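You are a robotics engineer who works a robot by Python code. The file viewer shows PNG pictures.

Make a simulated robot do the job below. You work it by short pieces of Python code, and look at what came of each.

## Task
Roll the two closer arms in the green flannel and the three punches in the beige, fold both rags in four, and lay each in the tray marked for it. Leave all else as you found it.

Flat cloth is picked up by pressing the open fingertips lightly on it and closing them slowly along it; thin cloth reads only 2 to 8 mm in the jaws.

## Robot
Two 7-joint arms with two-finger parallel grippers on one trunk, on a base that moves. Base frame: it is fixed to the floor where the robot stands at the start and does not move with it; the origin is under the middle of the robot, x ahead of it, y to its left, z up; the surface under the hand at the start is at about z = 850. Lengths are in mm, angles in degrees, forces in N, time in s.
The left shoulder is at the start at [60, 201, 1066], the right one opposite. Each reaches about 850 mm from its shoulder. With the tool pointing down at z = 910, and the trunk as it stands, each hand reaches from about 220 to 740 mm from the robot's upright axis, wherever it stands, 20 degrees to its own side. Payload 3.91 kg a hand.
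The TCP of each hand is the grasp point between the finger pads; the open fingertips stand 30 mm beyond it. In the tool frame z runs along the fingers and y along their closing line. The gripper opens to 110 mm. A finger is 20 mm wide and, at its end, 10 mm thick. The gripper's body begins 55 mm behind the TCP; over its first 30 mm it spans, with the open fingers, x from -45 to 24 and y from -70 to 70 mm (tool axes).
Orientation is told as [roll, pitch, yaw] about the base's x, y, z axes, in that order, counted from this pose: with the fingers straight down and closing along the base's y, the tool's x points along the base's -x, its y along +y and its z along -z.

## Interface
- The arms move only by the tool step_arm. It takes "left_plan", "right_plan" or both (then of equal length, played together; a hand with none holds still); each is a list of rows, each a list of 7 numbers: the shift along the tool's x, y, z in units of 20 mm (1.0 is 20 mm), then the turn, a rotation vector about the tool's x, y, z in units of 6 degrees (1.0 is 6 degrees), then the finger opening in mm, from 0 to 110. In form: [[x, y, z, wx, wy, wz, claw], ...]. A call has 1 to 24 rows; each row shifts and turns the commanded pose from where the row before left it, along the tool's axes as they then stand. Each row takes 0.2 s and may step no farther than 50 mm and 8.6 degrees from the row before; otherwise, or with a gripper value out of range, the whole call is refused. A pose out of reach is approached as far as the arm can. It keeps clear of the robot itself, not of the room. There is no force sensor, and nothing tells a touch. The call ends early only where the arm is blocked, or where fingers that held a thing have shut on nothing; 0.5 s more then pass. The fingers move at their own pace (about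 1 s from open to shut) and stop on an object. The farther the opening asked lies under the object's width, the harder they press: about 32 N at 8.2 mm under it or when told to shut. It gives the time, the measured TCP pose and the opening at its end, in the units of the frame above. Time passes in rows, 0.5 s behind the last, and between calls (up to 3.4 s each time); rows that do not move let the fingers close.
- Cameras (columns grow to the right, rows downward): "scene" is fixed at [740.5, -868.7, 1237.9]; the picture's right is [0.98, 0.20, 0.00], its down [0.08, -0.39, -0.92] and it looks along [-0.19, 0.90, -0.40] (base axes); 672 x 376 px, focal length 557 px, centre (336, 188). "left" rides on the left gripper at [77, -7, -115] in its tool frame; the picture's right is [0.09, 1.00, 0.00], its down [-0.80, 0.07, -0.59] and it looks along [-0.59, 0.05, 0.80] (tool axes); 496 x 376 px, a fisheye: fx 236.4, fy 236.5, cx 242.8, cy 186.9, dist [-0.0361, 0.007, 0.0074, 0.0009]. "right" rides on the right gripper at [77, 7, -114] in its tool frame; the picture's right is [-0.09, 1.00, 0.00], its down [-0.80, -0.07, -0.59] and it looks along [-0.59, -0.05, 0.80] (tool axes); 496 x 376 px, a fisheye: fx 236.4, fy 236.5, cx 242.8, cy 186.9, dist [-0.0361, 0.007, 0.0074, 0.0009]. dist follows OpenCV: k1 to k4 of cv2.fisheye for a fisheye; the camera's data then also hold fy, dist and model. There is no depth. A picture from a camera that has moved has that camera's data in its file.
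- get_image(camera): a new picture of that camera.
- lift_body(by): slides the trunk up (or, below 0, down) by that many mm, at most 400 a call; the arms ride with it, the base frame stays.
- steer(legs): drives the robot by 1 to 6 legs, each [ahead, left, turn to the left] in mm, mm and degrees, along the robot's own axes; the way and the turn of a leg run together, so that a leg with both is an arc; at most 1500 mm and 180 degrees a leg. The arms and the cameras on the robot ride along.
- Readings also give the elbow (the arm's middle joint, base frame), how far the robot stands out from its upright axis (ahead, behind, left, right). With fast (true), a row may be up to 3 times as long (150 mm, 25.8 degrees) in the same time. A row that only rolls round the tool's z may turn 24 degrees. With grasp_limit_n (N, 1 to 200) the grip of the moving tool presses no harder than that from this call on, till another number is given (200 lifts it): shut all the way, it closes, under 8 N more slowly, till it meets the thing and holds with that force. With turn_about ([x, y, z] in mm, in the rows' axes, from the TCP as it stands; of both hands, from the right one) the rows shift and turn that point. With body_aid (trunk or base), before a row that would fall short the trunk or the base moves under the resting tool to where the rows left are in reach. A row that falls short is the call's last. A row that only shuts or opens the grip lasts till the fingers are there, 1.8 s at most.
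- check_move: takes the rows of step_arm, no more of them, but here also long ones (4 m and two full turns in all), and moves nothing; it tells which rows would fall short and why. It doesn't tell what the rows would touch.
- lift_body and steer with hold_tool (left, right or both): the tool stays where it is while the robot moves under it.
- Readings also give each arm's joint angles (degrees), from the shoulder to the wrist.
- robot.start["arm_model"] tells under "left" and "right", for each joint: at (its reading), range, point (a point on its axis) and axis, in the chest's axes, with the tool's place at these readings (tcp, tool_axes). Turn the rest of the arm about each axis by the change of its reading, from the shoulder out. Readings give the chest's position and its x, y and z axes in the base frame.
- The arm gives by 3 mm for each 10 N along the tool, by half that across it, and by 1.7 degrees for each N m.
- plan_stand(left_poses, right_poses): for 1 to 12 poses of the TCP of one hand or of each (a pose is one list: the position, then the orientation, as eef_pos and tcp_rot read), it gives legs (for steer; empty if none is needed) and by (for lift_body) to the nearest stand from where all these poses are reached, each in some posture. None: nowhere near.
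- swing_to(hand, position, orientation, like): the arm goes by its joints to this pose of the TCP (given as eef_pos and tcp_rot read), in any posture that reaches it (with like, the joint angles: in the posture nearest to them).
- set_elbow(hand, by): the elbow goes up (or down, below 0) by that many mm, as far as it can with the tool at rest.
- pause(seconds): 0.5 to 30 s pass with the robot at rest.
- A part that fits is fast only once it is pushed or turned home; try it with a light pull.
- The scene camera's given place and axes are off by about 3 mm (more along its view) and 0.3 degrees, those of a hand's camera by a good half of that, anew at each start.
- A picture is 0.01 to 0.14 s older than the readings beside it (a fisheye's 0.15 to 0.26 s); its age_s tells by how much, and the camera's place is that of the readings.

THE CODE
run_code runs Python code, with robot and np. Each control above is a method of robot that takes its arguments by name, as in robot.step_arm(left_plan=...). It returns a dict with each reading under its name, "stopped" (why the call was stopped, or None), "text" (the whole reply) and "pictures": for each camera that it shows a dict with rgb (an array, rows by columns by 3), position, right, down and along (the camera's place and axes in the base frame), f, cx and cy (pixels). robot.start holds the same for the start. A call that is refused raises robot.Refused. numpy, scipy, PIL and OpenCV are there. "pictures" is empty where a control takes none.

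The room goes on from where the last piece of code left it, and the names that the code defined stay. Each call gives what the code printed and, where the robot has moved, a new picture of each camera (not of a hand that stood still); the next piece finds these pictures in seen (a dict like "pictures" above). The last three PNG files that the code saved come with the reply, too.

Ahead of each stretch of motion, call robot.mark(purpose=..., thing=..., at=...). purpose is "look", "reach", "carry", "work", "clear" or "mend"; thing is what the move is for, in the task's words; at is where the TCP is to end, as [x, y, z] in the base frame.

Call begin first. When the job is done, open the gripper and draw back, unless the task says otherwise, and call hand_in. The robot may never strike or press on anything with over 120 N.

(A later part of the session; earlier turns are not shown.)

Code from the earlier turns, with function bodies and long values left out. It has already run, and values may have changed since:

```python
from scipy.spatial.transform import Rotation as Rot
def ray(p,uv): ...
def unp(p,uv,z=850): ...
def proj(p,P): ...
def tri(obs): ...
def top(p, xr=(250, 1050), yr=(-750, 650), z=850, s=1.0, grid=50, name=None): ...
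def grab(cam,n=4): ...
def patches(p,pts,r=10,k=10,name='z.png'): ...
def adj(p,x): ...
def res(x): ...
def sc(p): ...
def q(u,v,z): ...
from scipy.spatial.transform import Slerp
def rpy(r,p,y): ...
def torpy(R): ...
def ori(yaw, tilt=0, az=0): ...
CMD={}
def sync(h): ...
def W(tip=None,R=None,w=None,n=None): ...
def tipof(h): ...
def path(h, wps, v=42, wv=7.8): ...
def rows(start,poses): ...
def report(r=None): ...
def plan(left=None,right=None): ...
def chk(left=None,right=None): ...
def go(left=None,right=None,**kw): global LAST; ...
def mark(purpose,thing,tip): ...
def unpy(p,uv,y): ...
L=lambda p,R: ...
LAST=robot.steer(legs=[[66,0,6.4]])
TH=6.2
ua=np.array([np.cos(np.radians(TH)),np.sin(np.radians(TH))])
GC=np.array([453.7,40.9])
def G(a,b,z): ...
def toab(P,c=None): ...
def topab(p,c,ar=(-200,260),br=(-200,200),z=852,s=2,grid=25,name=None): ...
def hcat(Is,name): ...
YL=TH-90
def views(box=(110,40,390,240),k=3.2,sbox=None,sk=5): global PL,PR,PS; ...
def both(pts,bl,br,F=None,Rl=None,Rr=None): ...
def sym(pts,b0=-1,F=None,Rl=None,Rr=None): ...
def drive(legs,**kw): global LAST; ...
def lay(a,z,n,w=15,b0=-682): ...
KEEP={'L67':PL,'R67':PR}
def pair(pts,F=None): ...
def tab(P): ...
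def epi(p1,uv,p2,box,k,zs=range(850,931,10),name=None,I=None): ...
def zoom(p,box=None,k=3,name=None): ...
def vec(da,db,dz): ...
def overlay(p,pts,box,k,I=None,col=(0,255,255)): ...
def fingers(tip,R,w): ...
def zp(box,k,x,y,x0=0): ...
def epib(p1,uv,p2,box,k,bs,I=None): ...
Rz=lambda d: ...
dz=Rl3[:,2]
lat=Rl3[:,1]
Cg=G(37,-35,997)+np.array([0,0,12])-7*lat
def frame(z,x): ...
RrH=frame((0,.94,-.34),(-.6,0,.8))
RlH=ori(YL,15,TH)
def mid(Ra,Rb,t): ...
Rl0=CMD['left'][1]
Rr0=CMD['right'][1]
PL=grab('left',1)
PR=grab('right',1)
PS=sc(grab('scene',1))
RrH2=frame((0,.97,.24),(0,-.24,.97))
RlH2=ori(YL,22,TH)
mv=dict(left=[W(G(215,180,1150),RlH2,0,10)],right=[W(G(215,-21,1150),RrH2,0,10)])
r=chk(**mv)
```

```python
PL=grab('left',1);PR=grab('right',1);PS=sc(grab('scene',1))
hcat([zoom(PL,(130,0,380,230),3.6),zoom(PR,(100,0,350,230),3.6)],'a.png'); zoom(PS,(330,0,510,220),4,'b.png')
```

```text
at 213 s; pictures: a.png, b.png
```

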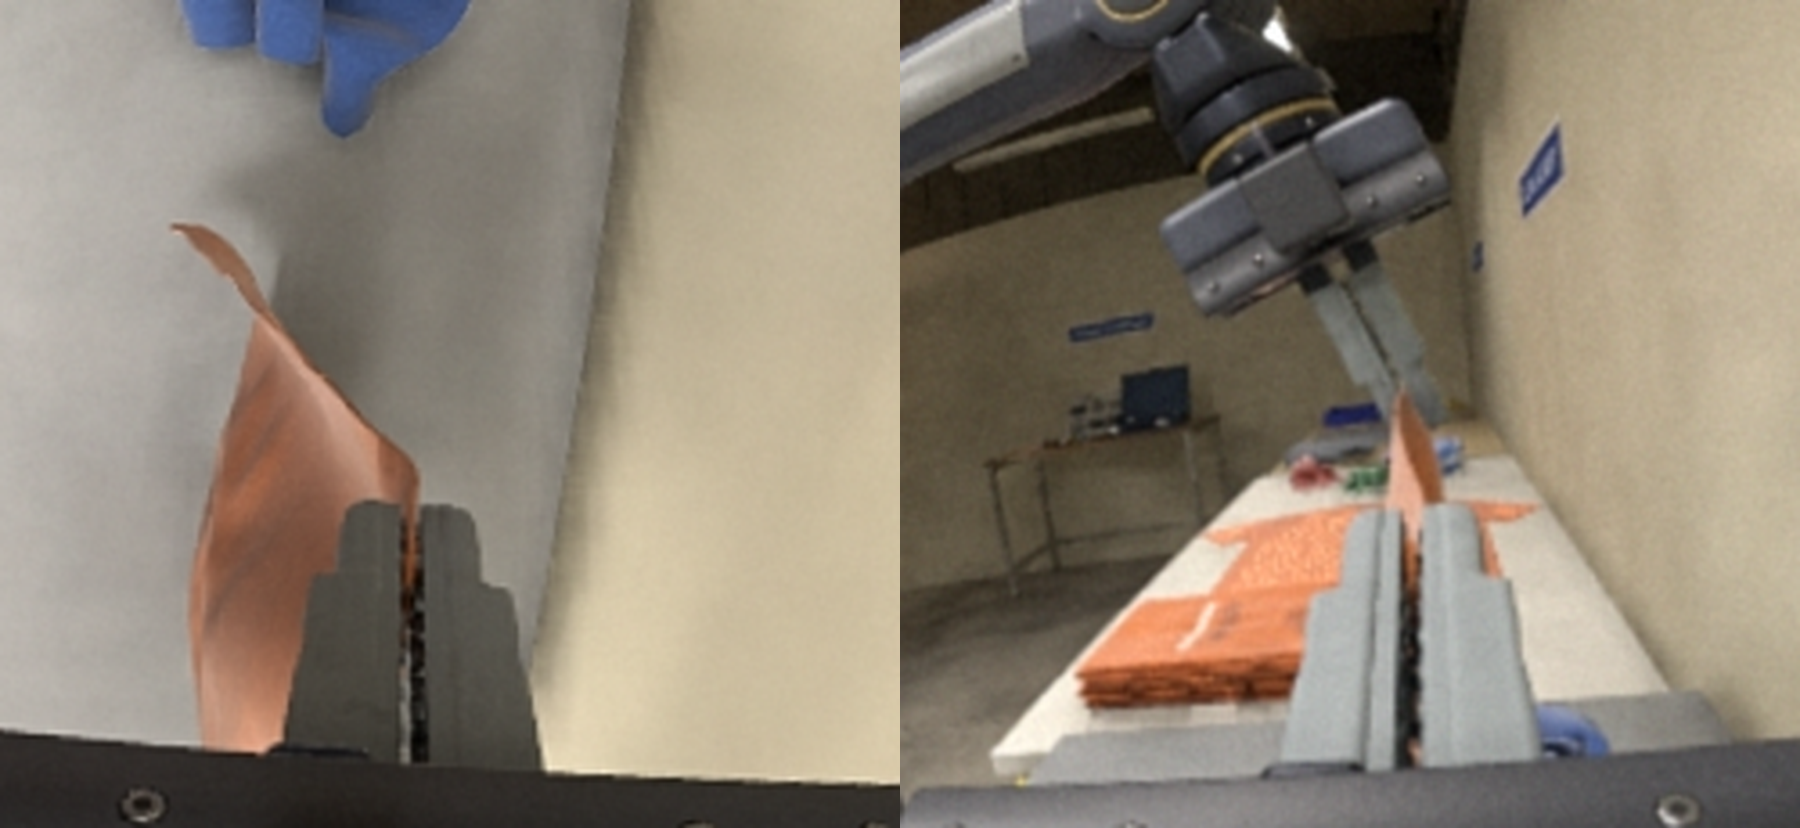

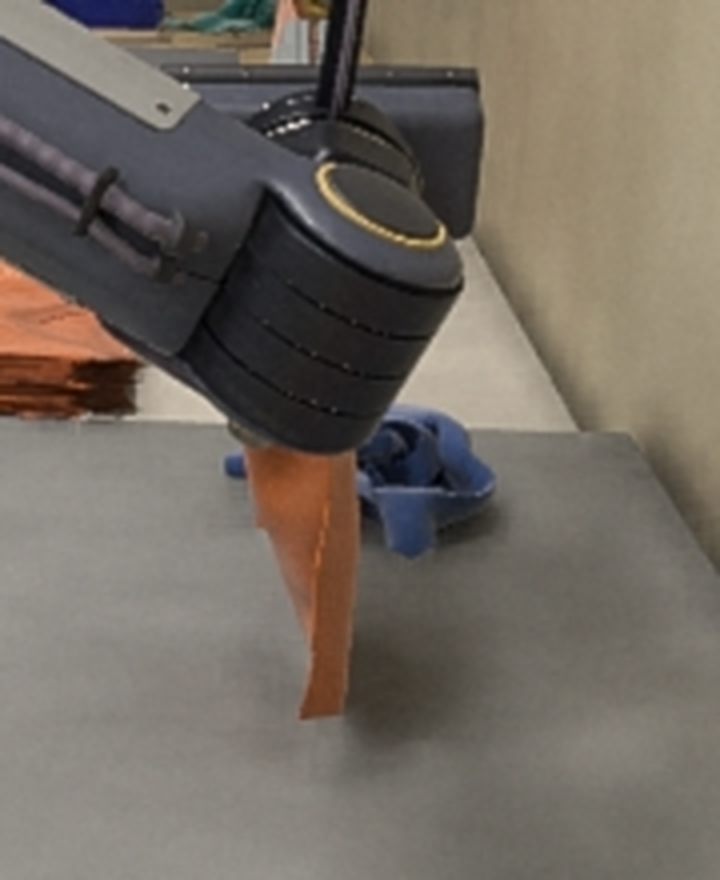

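```python
X_,e=tri([(PS,(394.3,131.8)),(PL,(177.5,63))]); print(tab(X_),e)
print([tab(unp(PS,(405,179.3),z)) for z in(860,870,880,890)])
sync('left');sync('right')
RrM=frame((0,.97,-.1),(-.55,0,.83)); RlM=ori(YL,15,TH)
mv=dict(left=[W(G(-55,190,1150),RlM,0,9),W(G(-52,190,1112),None,0,3),W(G(0,190,1070),None,0,3),W(G(65,190,1025),None,0,3),W(G(135,190,985),None,0,4)],
        right=[W(G(-55,-11,1150),frame((0,1,.05),(-.2,0,.97)),0,9),W(G(-52,-11,1112),None,0,3),W(G(0,-11,1070),None,0,3),W(G(65,-11,1025),None,0,3),W(G(135,-11,985),RrM,0,4)])
r=chk(**mv)
```

```text
[206.5 210.3 879. ] [array([-0.3,  0. ]), array([ 0.5, -0.1])]
[array([226.9,  -7.6, 860. ]), array([225.9, -32. , 870. ]), array([225. , -56.5, 880. ]), array([224. , -80.9, 890. ])]
22 rows: every row is in reach
at 216 s; pictures: scene
```

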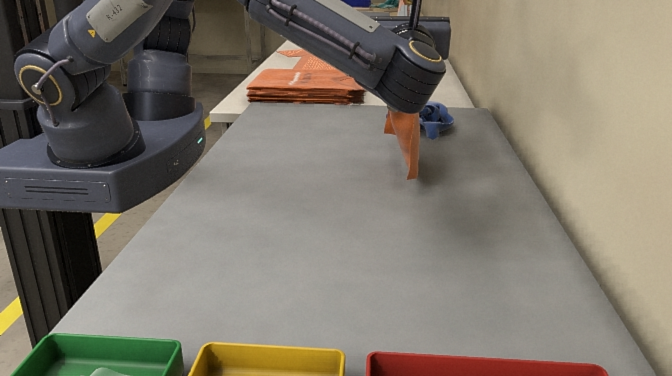

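```python
pts=[(-50,1150,10),(-50,1112,3),(0,1072,3),(65,1028,3),(140,988,4)]
RrS=frame((0,1,.05),(-.2,0,.97))
mv=dict(left=[W(G(a,194,z),RlM if i==0 else None,0,n) for i,(a,z,n) in enumerate(pts)],
        right=[W(G(a,-15,z),{0:RrS,4:RrM}.get(i),0,n) for i,(a,z,n) in enumerate(pts)])
mark('work','orange rag',G(140,-15,988))
go(**mv)
PL=grab('left',2);PR=grab('right',2);PS=sc(grab('scene',2))
hcat([zoom(PL,(60,0,330,230),3.4),zoom(PR,(20,0,330,260),3)],'a.png'); zoom(PS,(200,60,420,220),5,'b.png')
hcat([topab(PL,GC,(-150,200),(-90,280),z=852,s=2),topab(PS,GC,(-150,200),(-90,280),z=852,s=2)],'c.png')
```

```text
t 221.5 stopped None base [54.4, 117.3, 6.2] chest [58.3, 113.4, 1066.2]
left tip [572.2 249.1 987.5] err [ 0.3  0.2 -0.5] rot [15.2, 0.2, -83.7] w 2.0 q [-49.1, 38.9, -39.1, 93.2, -0.5, 45.8, -73.6]
right tip [593.7  41.9 987.7] err [-0.8  0.8 -0.3] rot [79.2, 56.3, -2.4] w 2.2 q [14.3, 51.4, -9.1, 80.5, 62.8, 90.8, 9.0]
at 222 s; pictures: scene, right, left, a.png, b.png, c.png
```

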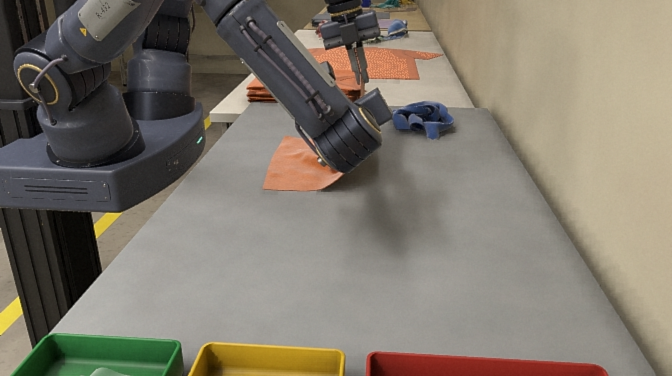

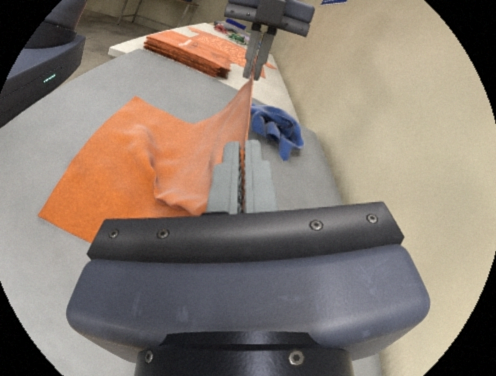

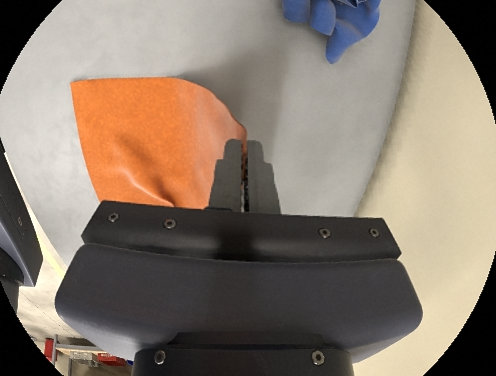

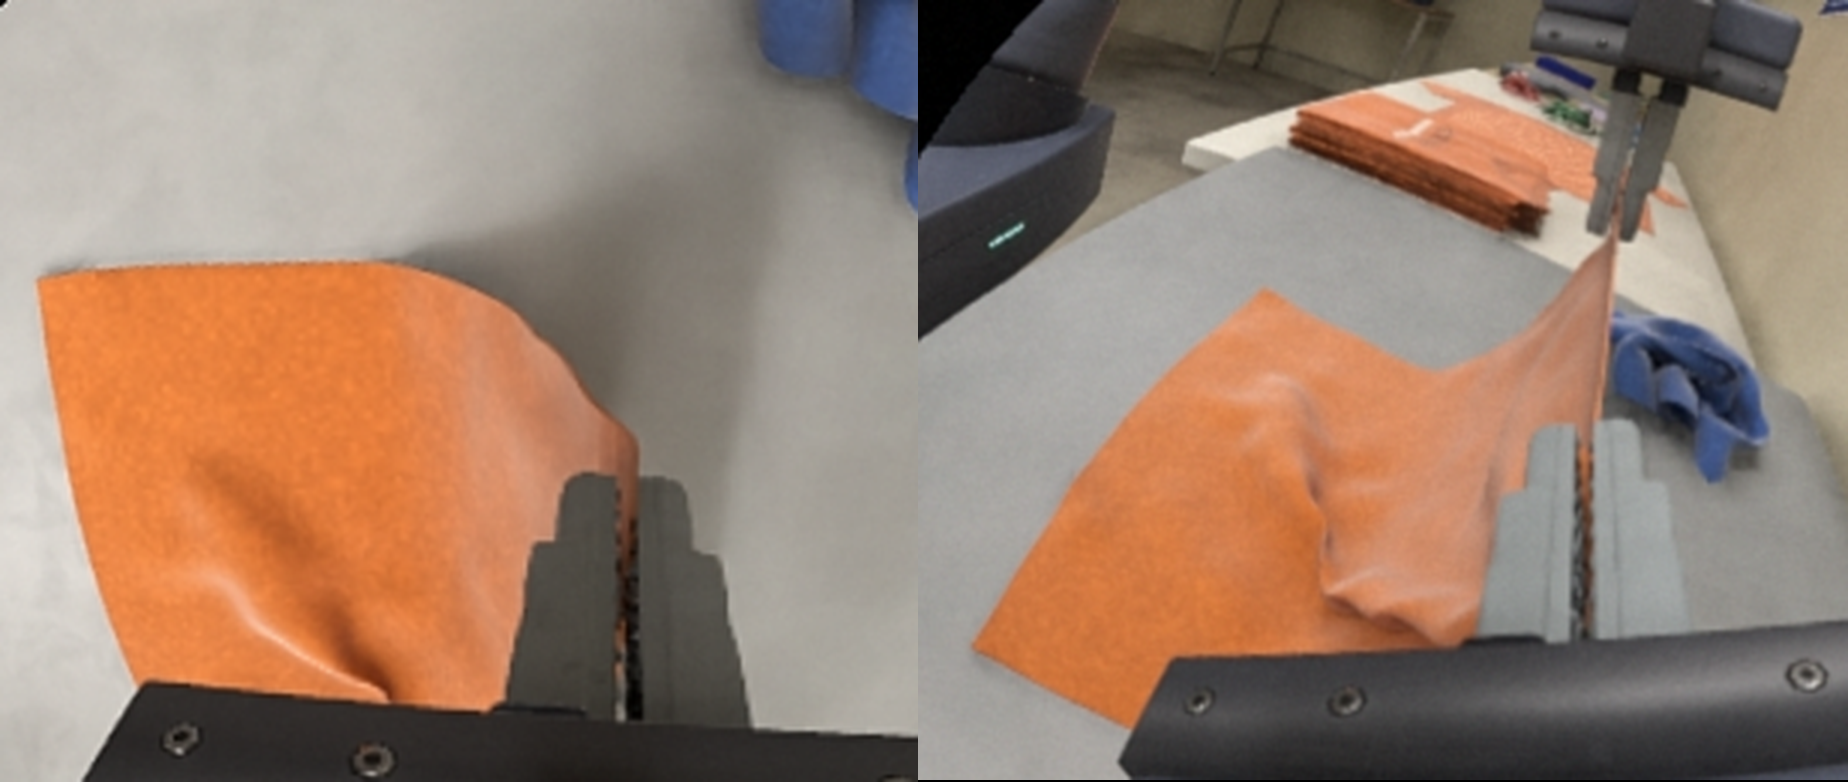

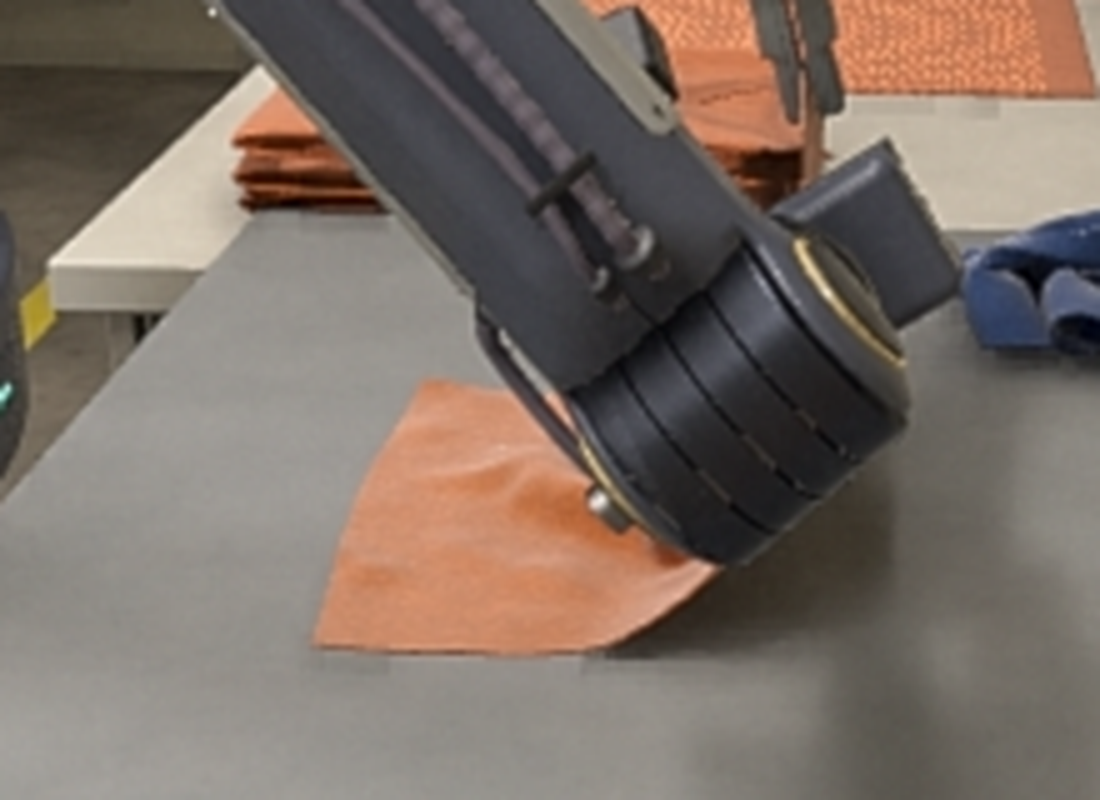

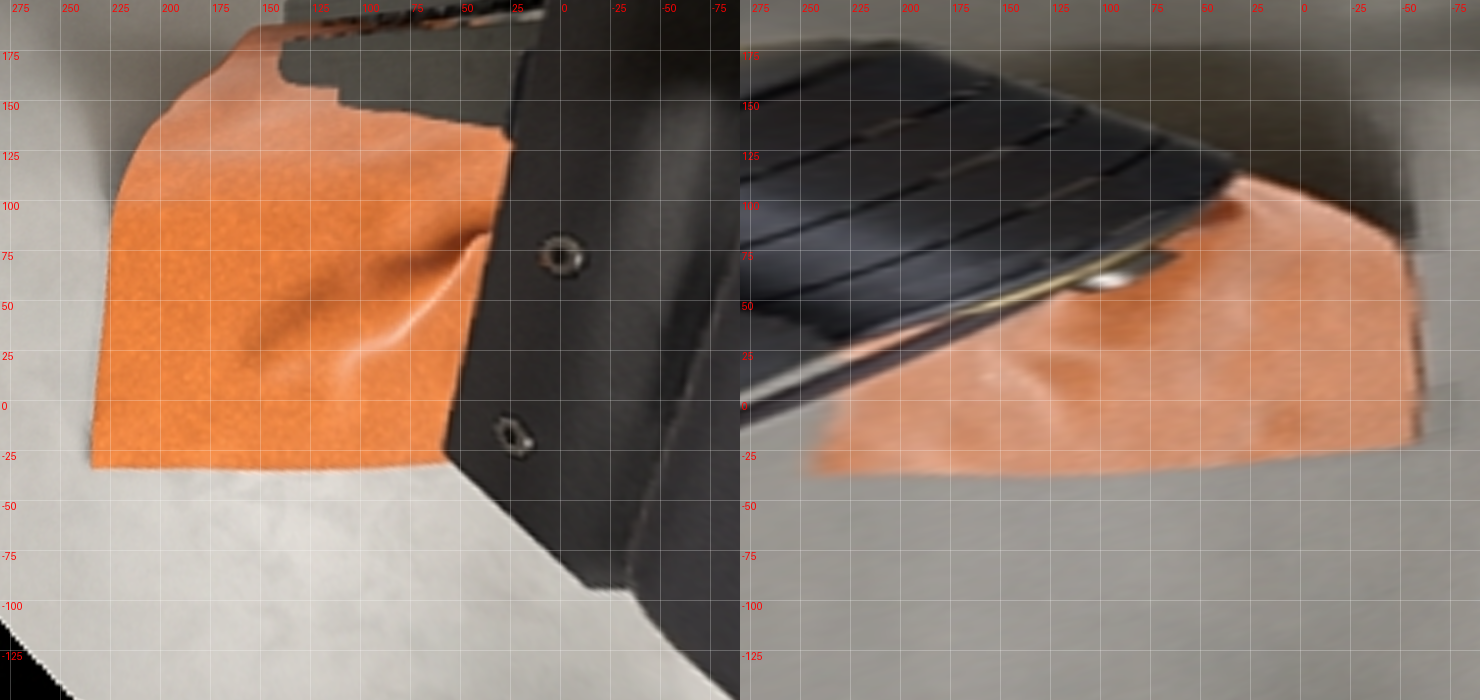

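```python
def unpa(p,uv,a):
    d_=ray(p,uv); t=(a-toab(p['position'])[0])/(d_[:2]@ua); return p['position']+t*d_
box=(190,50,290,190)
I=overlay(PR,[G(140,b,988) for b in range(-15,195,15)],box,7)
I=overlay(PR,[G(140,b,988-40*(1-((b-90)/105)**2)) for b in range(-15,195,15)],box,7,I,(255,0,255))
hcat([I,zoom(PR,box,7)],'a.png')
print(tab(PR['position']))
print('corners',tab(unp(PL,(71,81.5),852)),tab(unp(PR,(135.5,96),852)),tab(unp(PR,(38,216),852)),tab(unp(PS,(262.3,188.8),852)))
```

```text
[ 104.  -150.7 1071.4]
corners [-33.  234.6 852. ] [-34.5 242.1 852. ] [-21.6 -55.2 852. ] [-21.1 -58.1 852. ]
at 222 s; pictures: a.png
```

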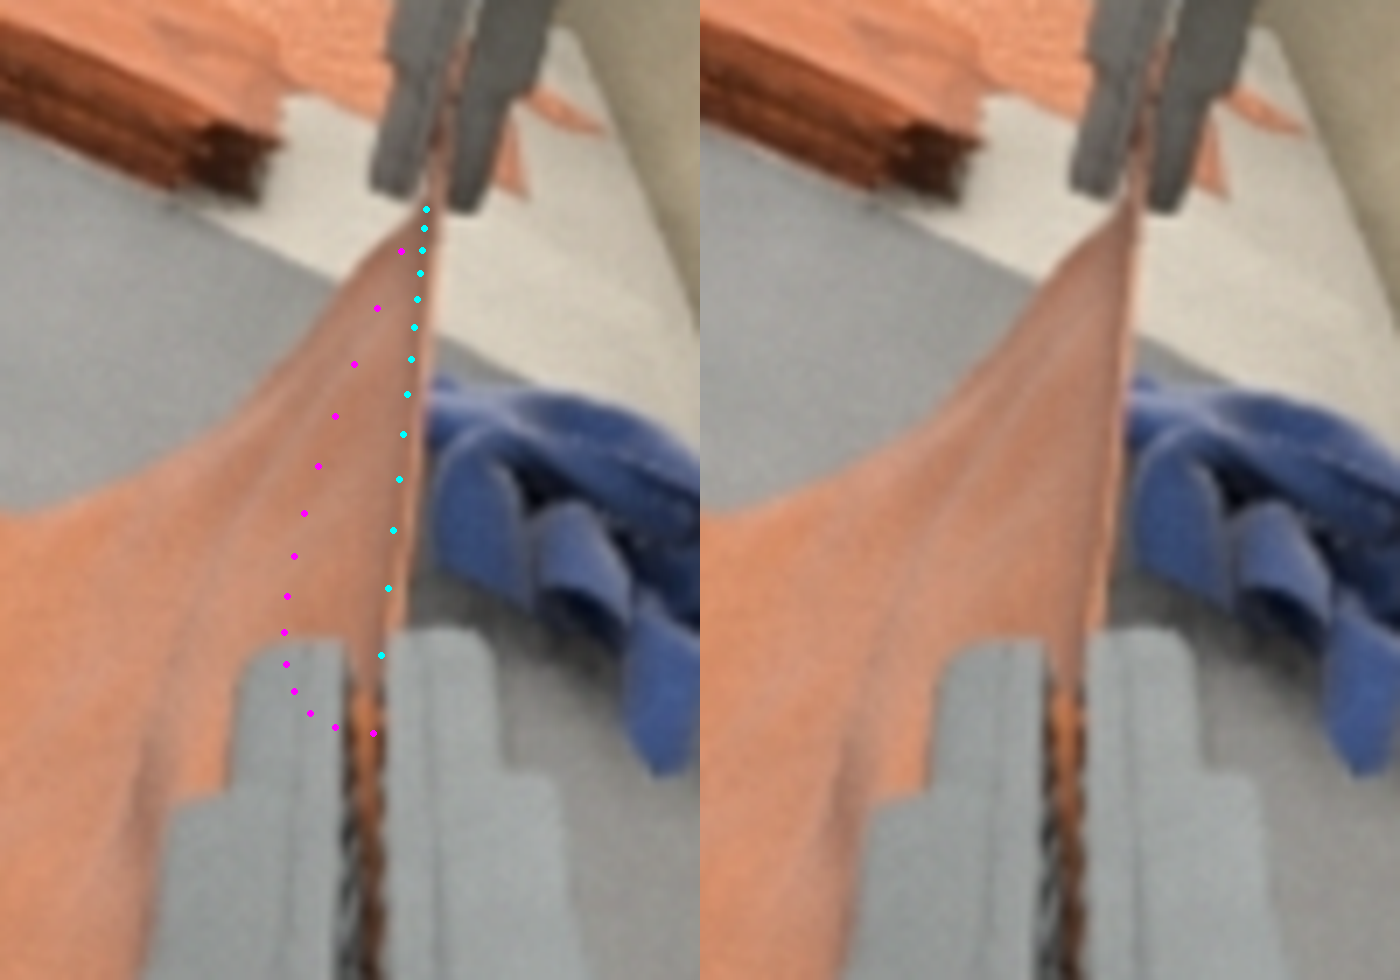

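```python
sync('left');sync('right')
go(left=[W(G(142,201,988),None,0,3)],right=[W(G(142,-22,988),None,0,3)])
PLo,PRo=PL,PR
PL=grab('left',2);PR=grab('right',2);PS=sc(grab('scene',2))
hcat([zoom(PRo,(100,50,290,230),4.5),zoom(PR,(100,50,290,230),4.5)],'a.png')
```

```text
t 222.7 stopped None base [54.4, 117.3, 6.2] chest [58.3, 113.3, 1066.2]
left tip [573.2 254.3 988. ] err [ 0.  -1.8 -0. ] rot [15.3, 0.1, -83.8] w 2.0 q [-48.4, 38.4, -38.9, 93.2, -0.6, 45.7, -74.3]
right tip [596.8  35.9 988.8] err [-0.4  1.5  0.8] rot [79.7, 56.0, -2.1] w 2.2 q [14.9, 51.6, -9.0, 79.4, 62.6, 91.7, 9.2]
at 223 s; pictures: scene, right, left, a.png
```

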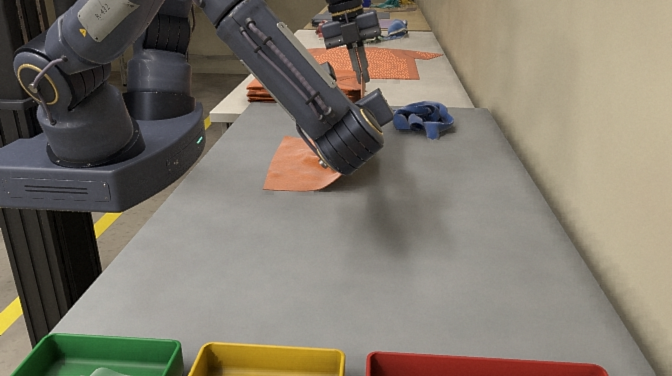

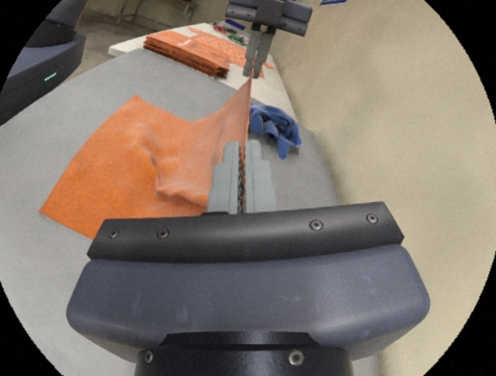

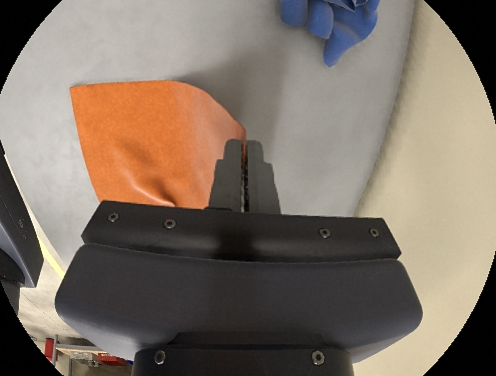

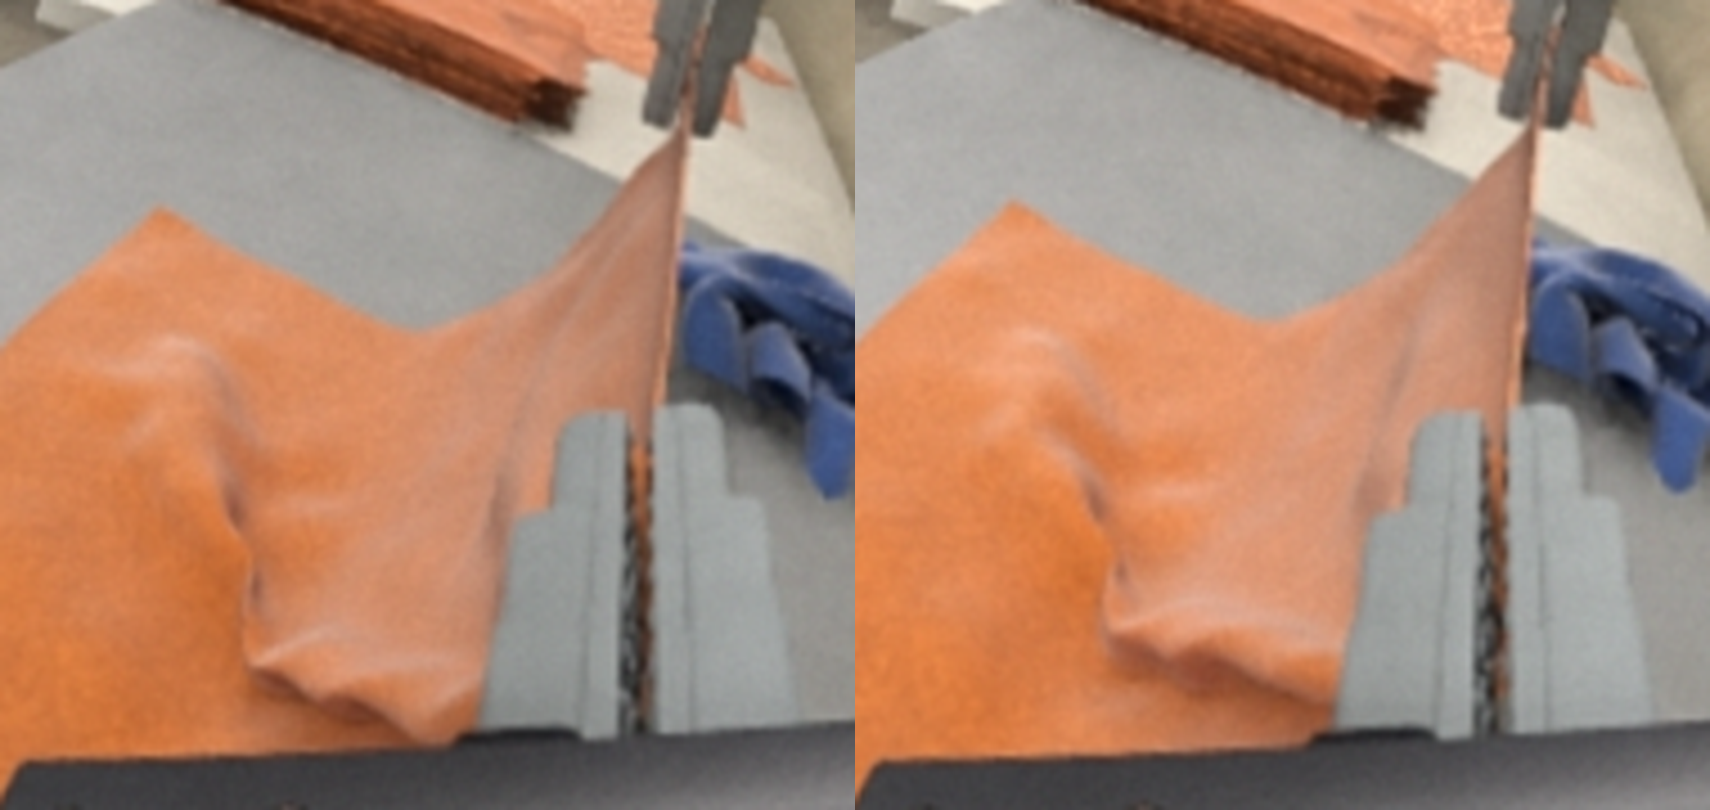

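```python
RrF=frame((-.15,.72,-.68),(-1,0,.1)); RlF=ori(YL,25,TH)
mv=dict(left=[W(G(185,197,965),RlF,0,8)],right=[W(G(185,-19,965),RrF,0,8)])
r=chk(**mv)
mark('work','orange rag',G(185,-19,965))
go(**mv)
PL=grab('left',2);PR=grab('right',2);PS=sc(grab('scene',2))
hcat([zoom(PL,(30,0,300,230),3.4),zoom(PR,(120,0,420,230),3.2)],'a.png'); zoom(PS,(240,40,440,210),6,'b.png')
```

```text
8 rows: every row is in reach
t 224.8 stopped None base [54.4, 117.3, 6.2] chest [58.4, 113.6, 1066.0]
left tip [616.1 257.2 964.6] err [-0.3  0.5 -0.4] rot [24.9, -0.3, -83.7] w 2.0 q [-46.4, 42.7, -38.7, 94.5, -1.3, 30.9, -73.1]
right tip [639.9  42.5 965.8] err [0.2 0.5 0.8] rot [46.7, 8.8, 9.3] w 2.1 q [0.5, 51.6, -14.4, 62.1, 35.6, 84.0, -18.0]
at 225 s; pictures: scene, right, left, a.png, b.png
```

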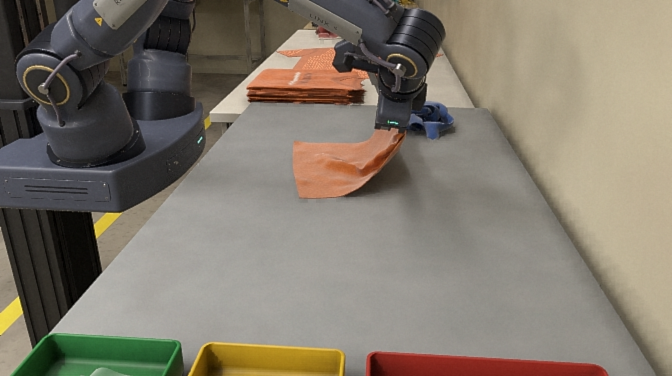

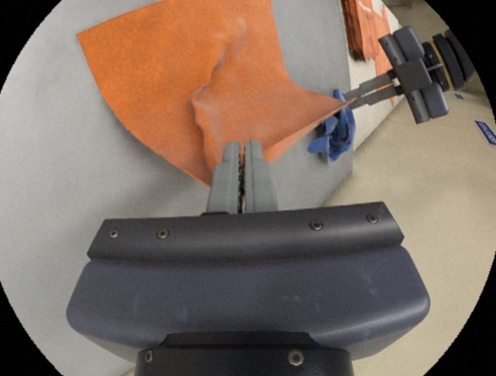

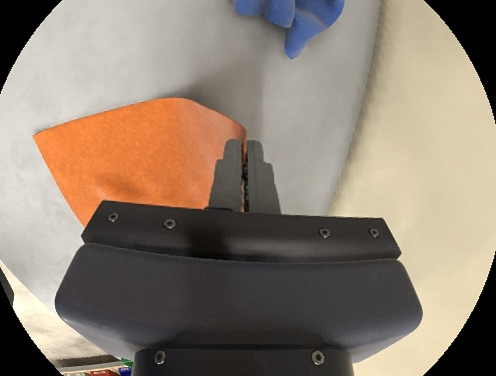

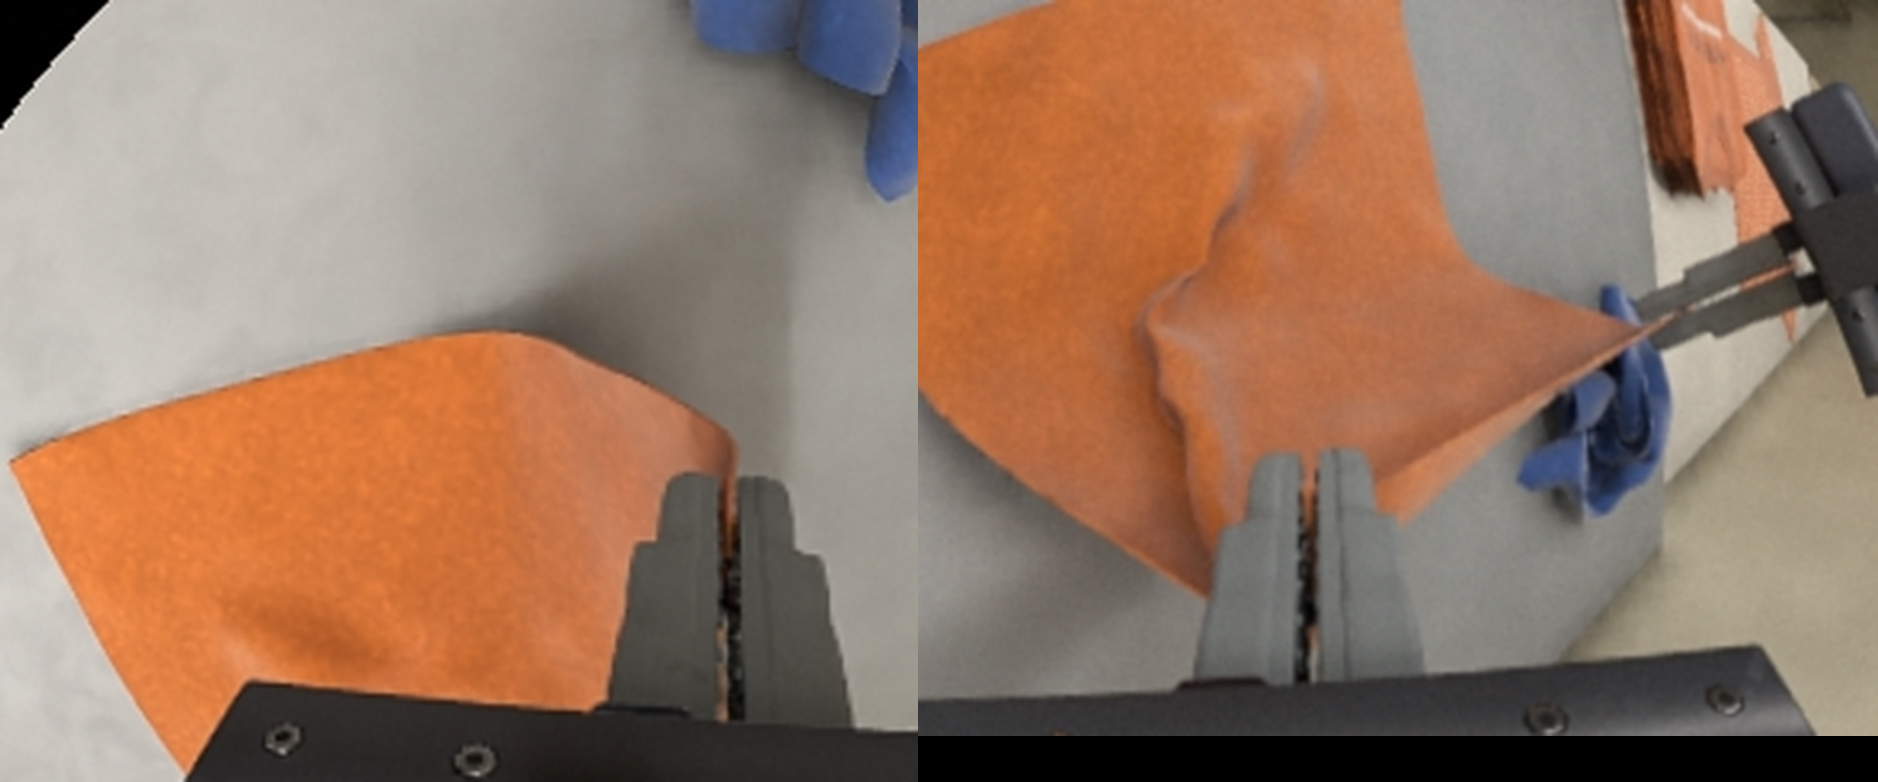

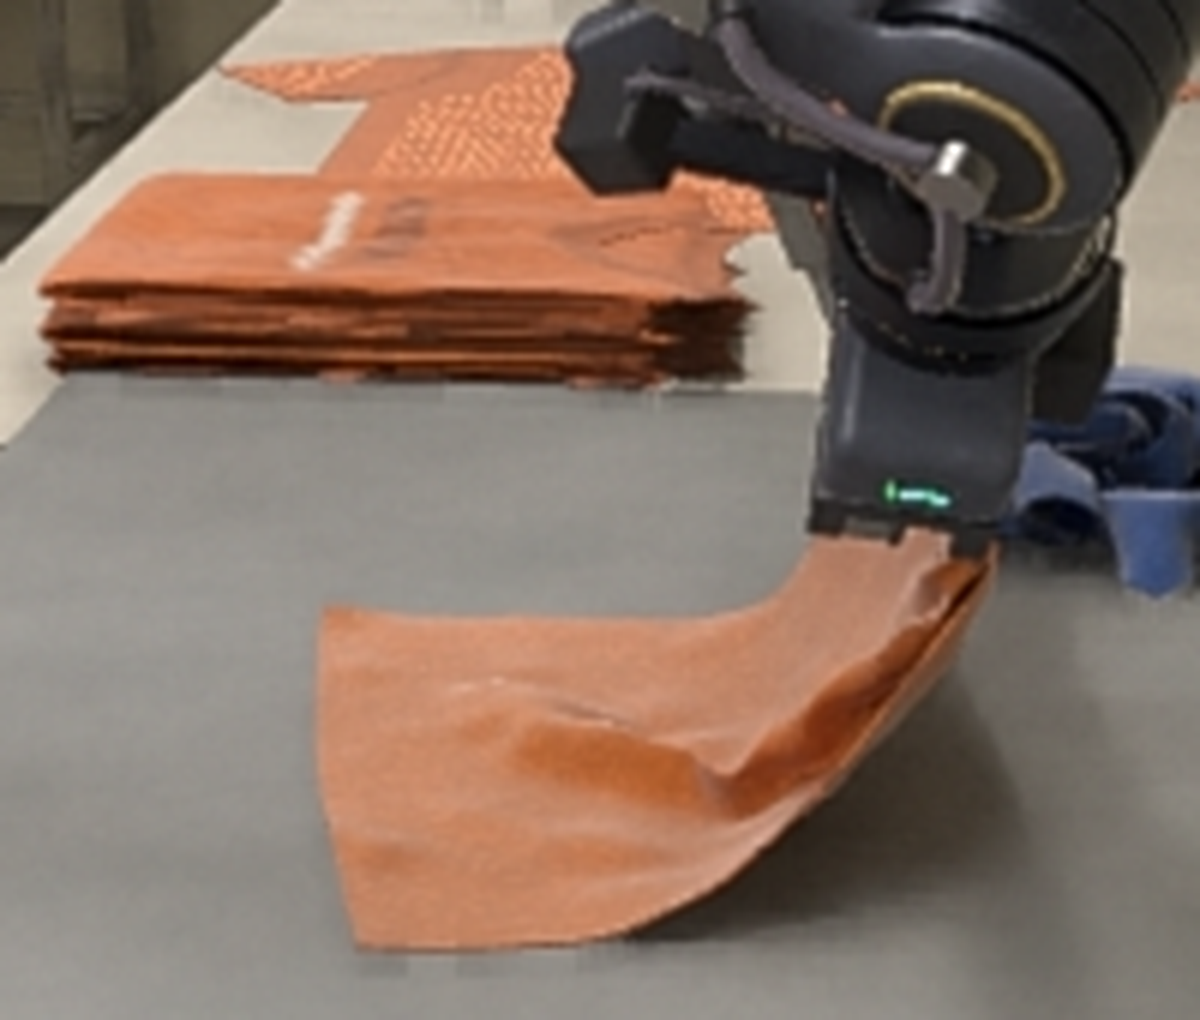

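```python
sync('left');sync('right')
RrG=frame((.15,.6,-.78),(-1,0,-.1))
mv=dict(left=[W(G(245,194,915),None,0,3),W(G(285,192,880),ori(YL,30,TH),0,4)],right=[W(G(240,-20,912),None,0,3),W(G(272,-22,868),RrG,0,4)])
r=chk(**mv)
if 'every row' in r['text']:
    mark('mend','orange rag',G(272,-22,868))
    go(**mv)
    go(right=[W(G(272,-22,870),None,24,2),W(G(272,-26,873),None,34,1),W(G(262,-75,930),None,40,4)])
    PL=grab('left',2);PR=grab('right',2);PS=sc(grab('scene',2))
    zoom(PR,(100,0,400,230),4.5,'a.png'); zoom(PS,(270,80,490,220),6,'b.png')
    hcat([topab(PR,GC,(-20,370),(-150,280),z=852,s=2),topab(PS,GC,(-20,370),(-150,280),z=852,s=2)],'c.png')
```

```text
7 rows: every row is in reach
t 226.8 stopped None base [54.4, 117.3, 6.2] chest [59.0, 113.6, 1066.0]
left tip [716.6 262.6 880.5] err [0.3 0.  0.5] rot [29.9, 0.2, -83.6] w 2.0 q [-32.9, 60.7, -32.5, 77.2, 0.6, 22.8, -74.2]
right tip [726.1  48.7 867.8] err [-0.4  0.3 -0.2] rot [37.6, -9.0, 4.0] w 2.1 q [1.3, 61.2, -13.7, 58.5, 36.1, 59.5, -28.3]
t 229.5 stopped None base [54.4, 117.3, 6.2] chest [58.9, 113.5, 1066.0]
left tip [716.5 262.5 880.6] err [ 0.2 -0.1  0.6] rot [29.9, 0.2, -83.6] w 2.0 q [-32.9, 60.7, -32.5, 77.1, 0.6, 22.8, -74.2]
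right tip [722.2  -5.4 929.5] err [-0.1 -0.  -0.5] rot [37.8, -8.8, 3.9] w 40.3 q [4.0, 54.1, -14.8, 57.5, 33.7, 68.1, -27.3]
at 229 s; pictures: scene, right, left, a.png, b.png, c.png
```

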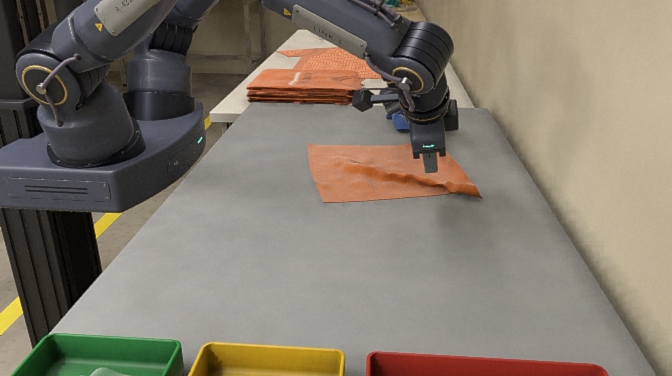

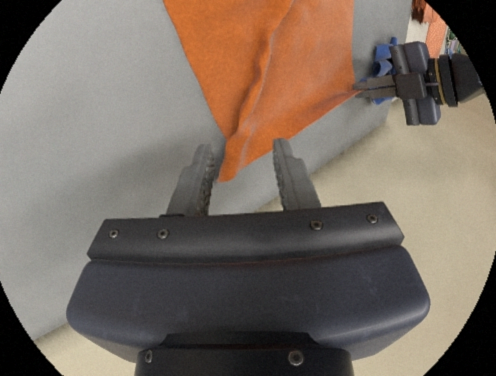

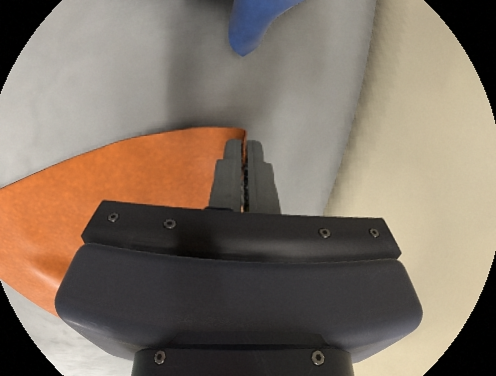

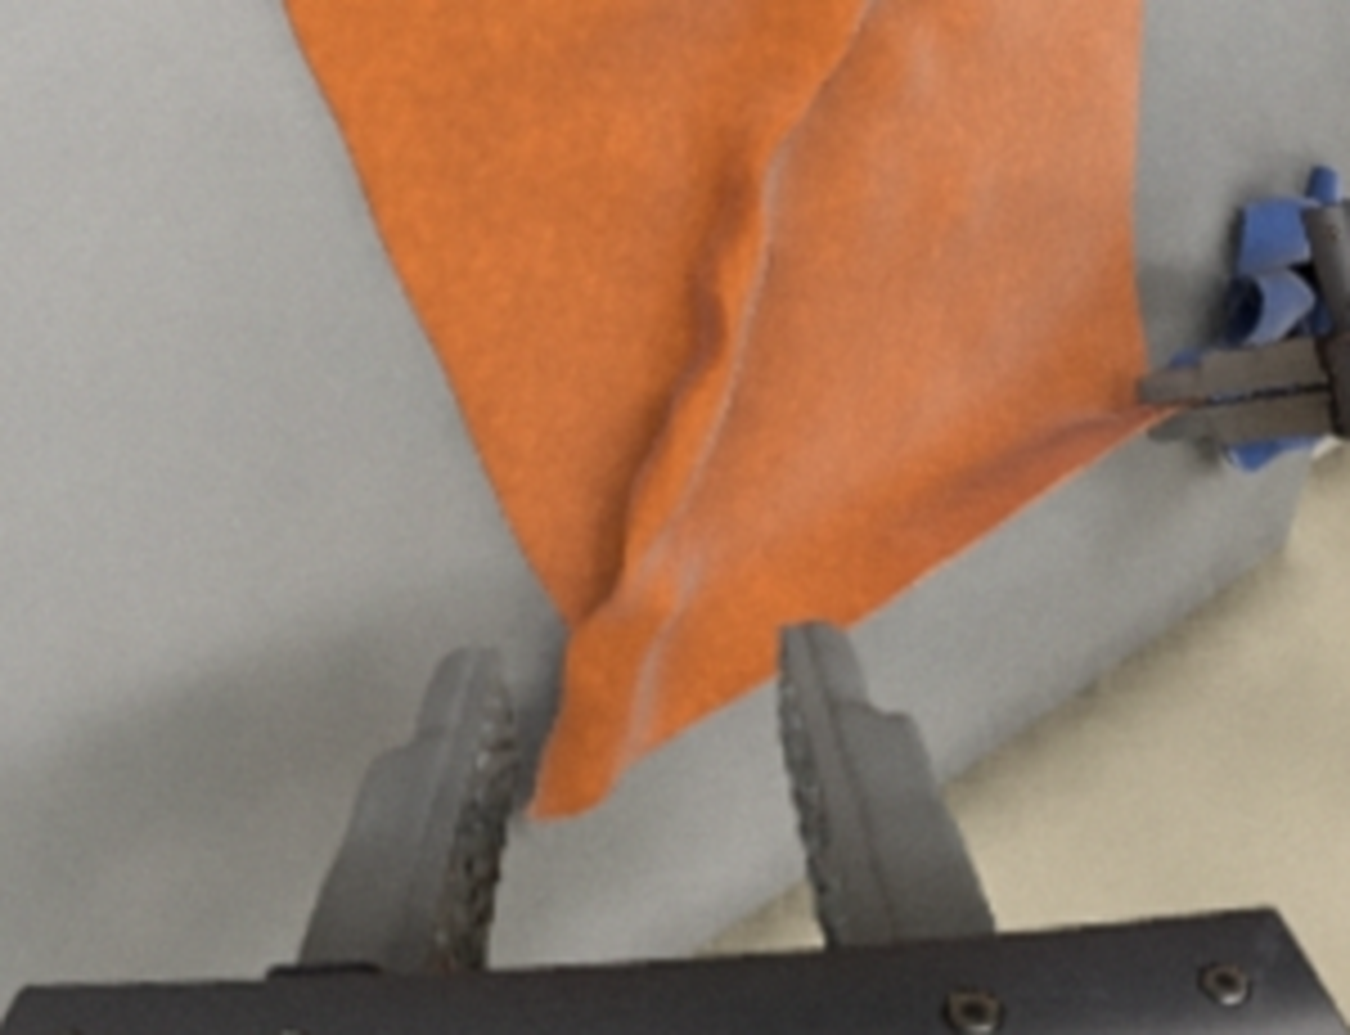

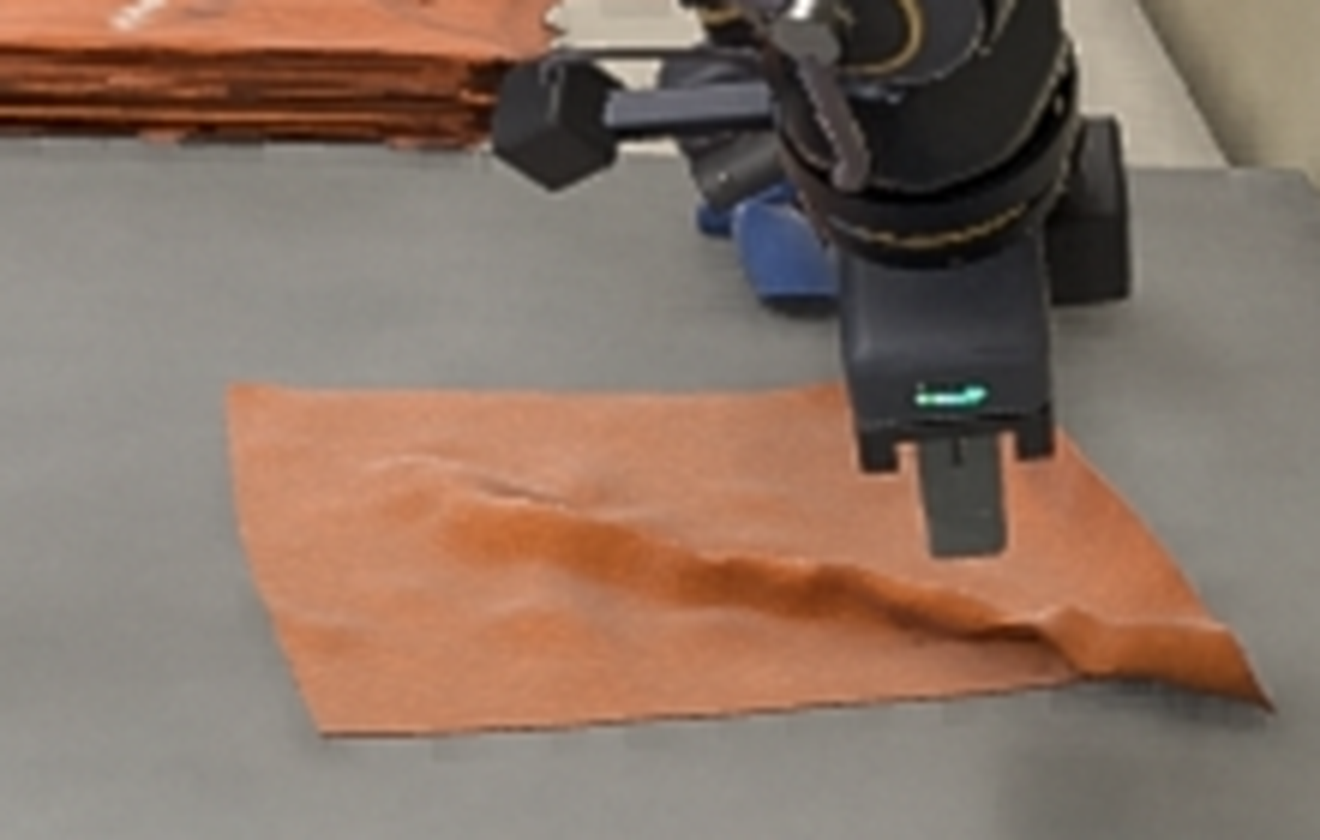

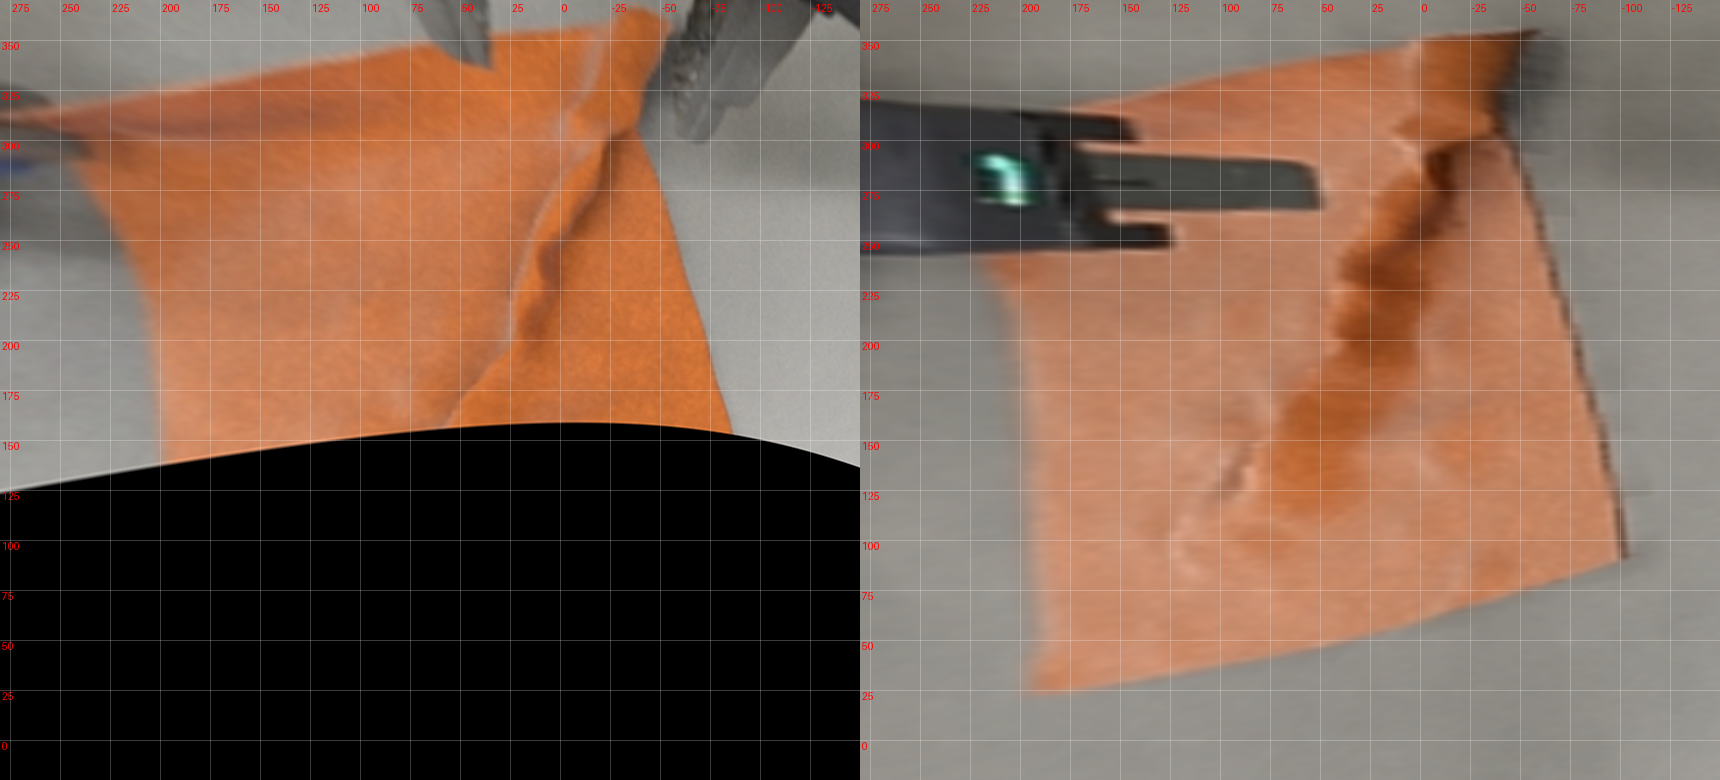

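```python
PL=grab('left',3);PR=grab('right',3);PS=sc(grab('scene',3))
hcat([zoom(PL,None,2),zoom(PR,None,2)],'a.png')
zoom(PS,None,2.5,'b.png')
print(LAST['text'])
for h in('left','right'): print(h,tab(tipof(h)),CMD[h][2])
print(list(KEEP))
```

```text
time: 229.5
left_eef_pos: [701.6, 260.7, 906.6]
left_tcp_rot: [29.9, 0.2, -83.6]
left_width: 2.0
left_joint angles: [-32.9, 60.7, -32.5, 77.1, 0.6, 22.8, -74.2]
left_elbow: [350.0, 254.0, 1277.0]
right_eef_pos: [719.8, -24.0, 952.9]
right_tcp_rot: [37.8, -8.8, 3.9]
right_width: 40.3
right_joint angles: [4.0, 54.1, -14.8, 57.5, 33.7, 68.1, -27.3]
right_elbow: [418.0, -136.0, 1246.0]
right joints allow a turn about the tool's z of: [210.0, -180.0]
trunk travel left (down, up): [-510.0, 80.0]
robot x, y, heading: [54.4, 117.3, 6.2]
stands out: [680.0, 290.0, 300.0, 400.0]
chest position: [58.9, 113.5, 1066.0]
chest axes: [[0.9943, 0.1068, -0.0029], [-0.1068, 0.9943, 0.0007], [0.0029, -0.0004, 1.0]]
left [285. 192. 880.] 0.0
right [262. -75. 930.] 40.0
['L67', 'R67', 'L78', 'R78', 'R142', 'Lrag', 'Rrag', 'h1', 'h2']
at 229 s; pictures: a.png, b.png
```

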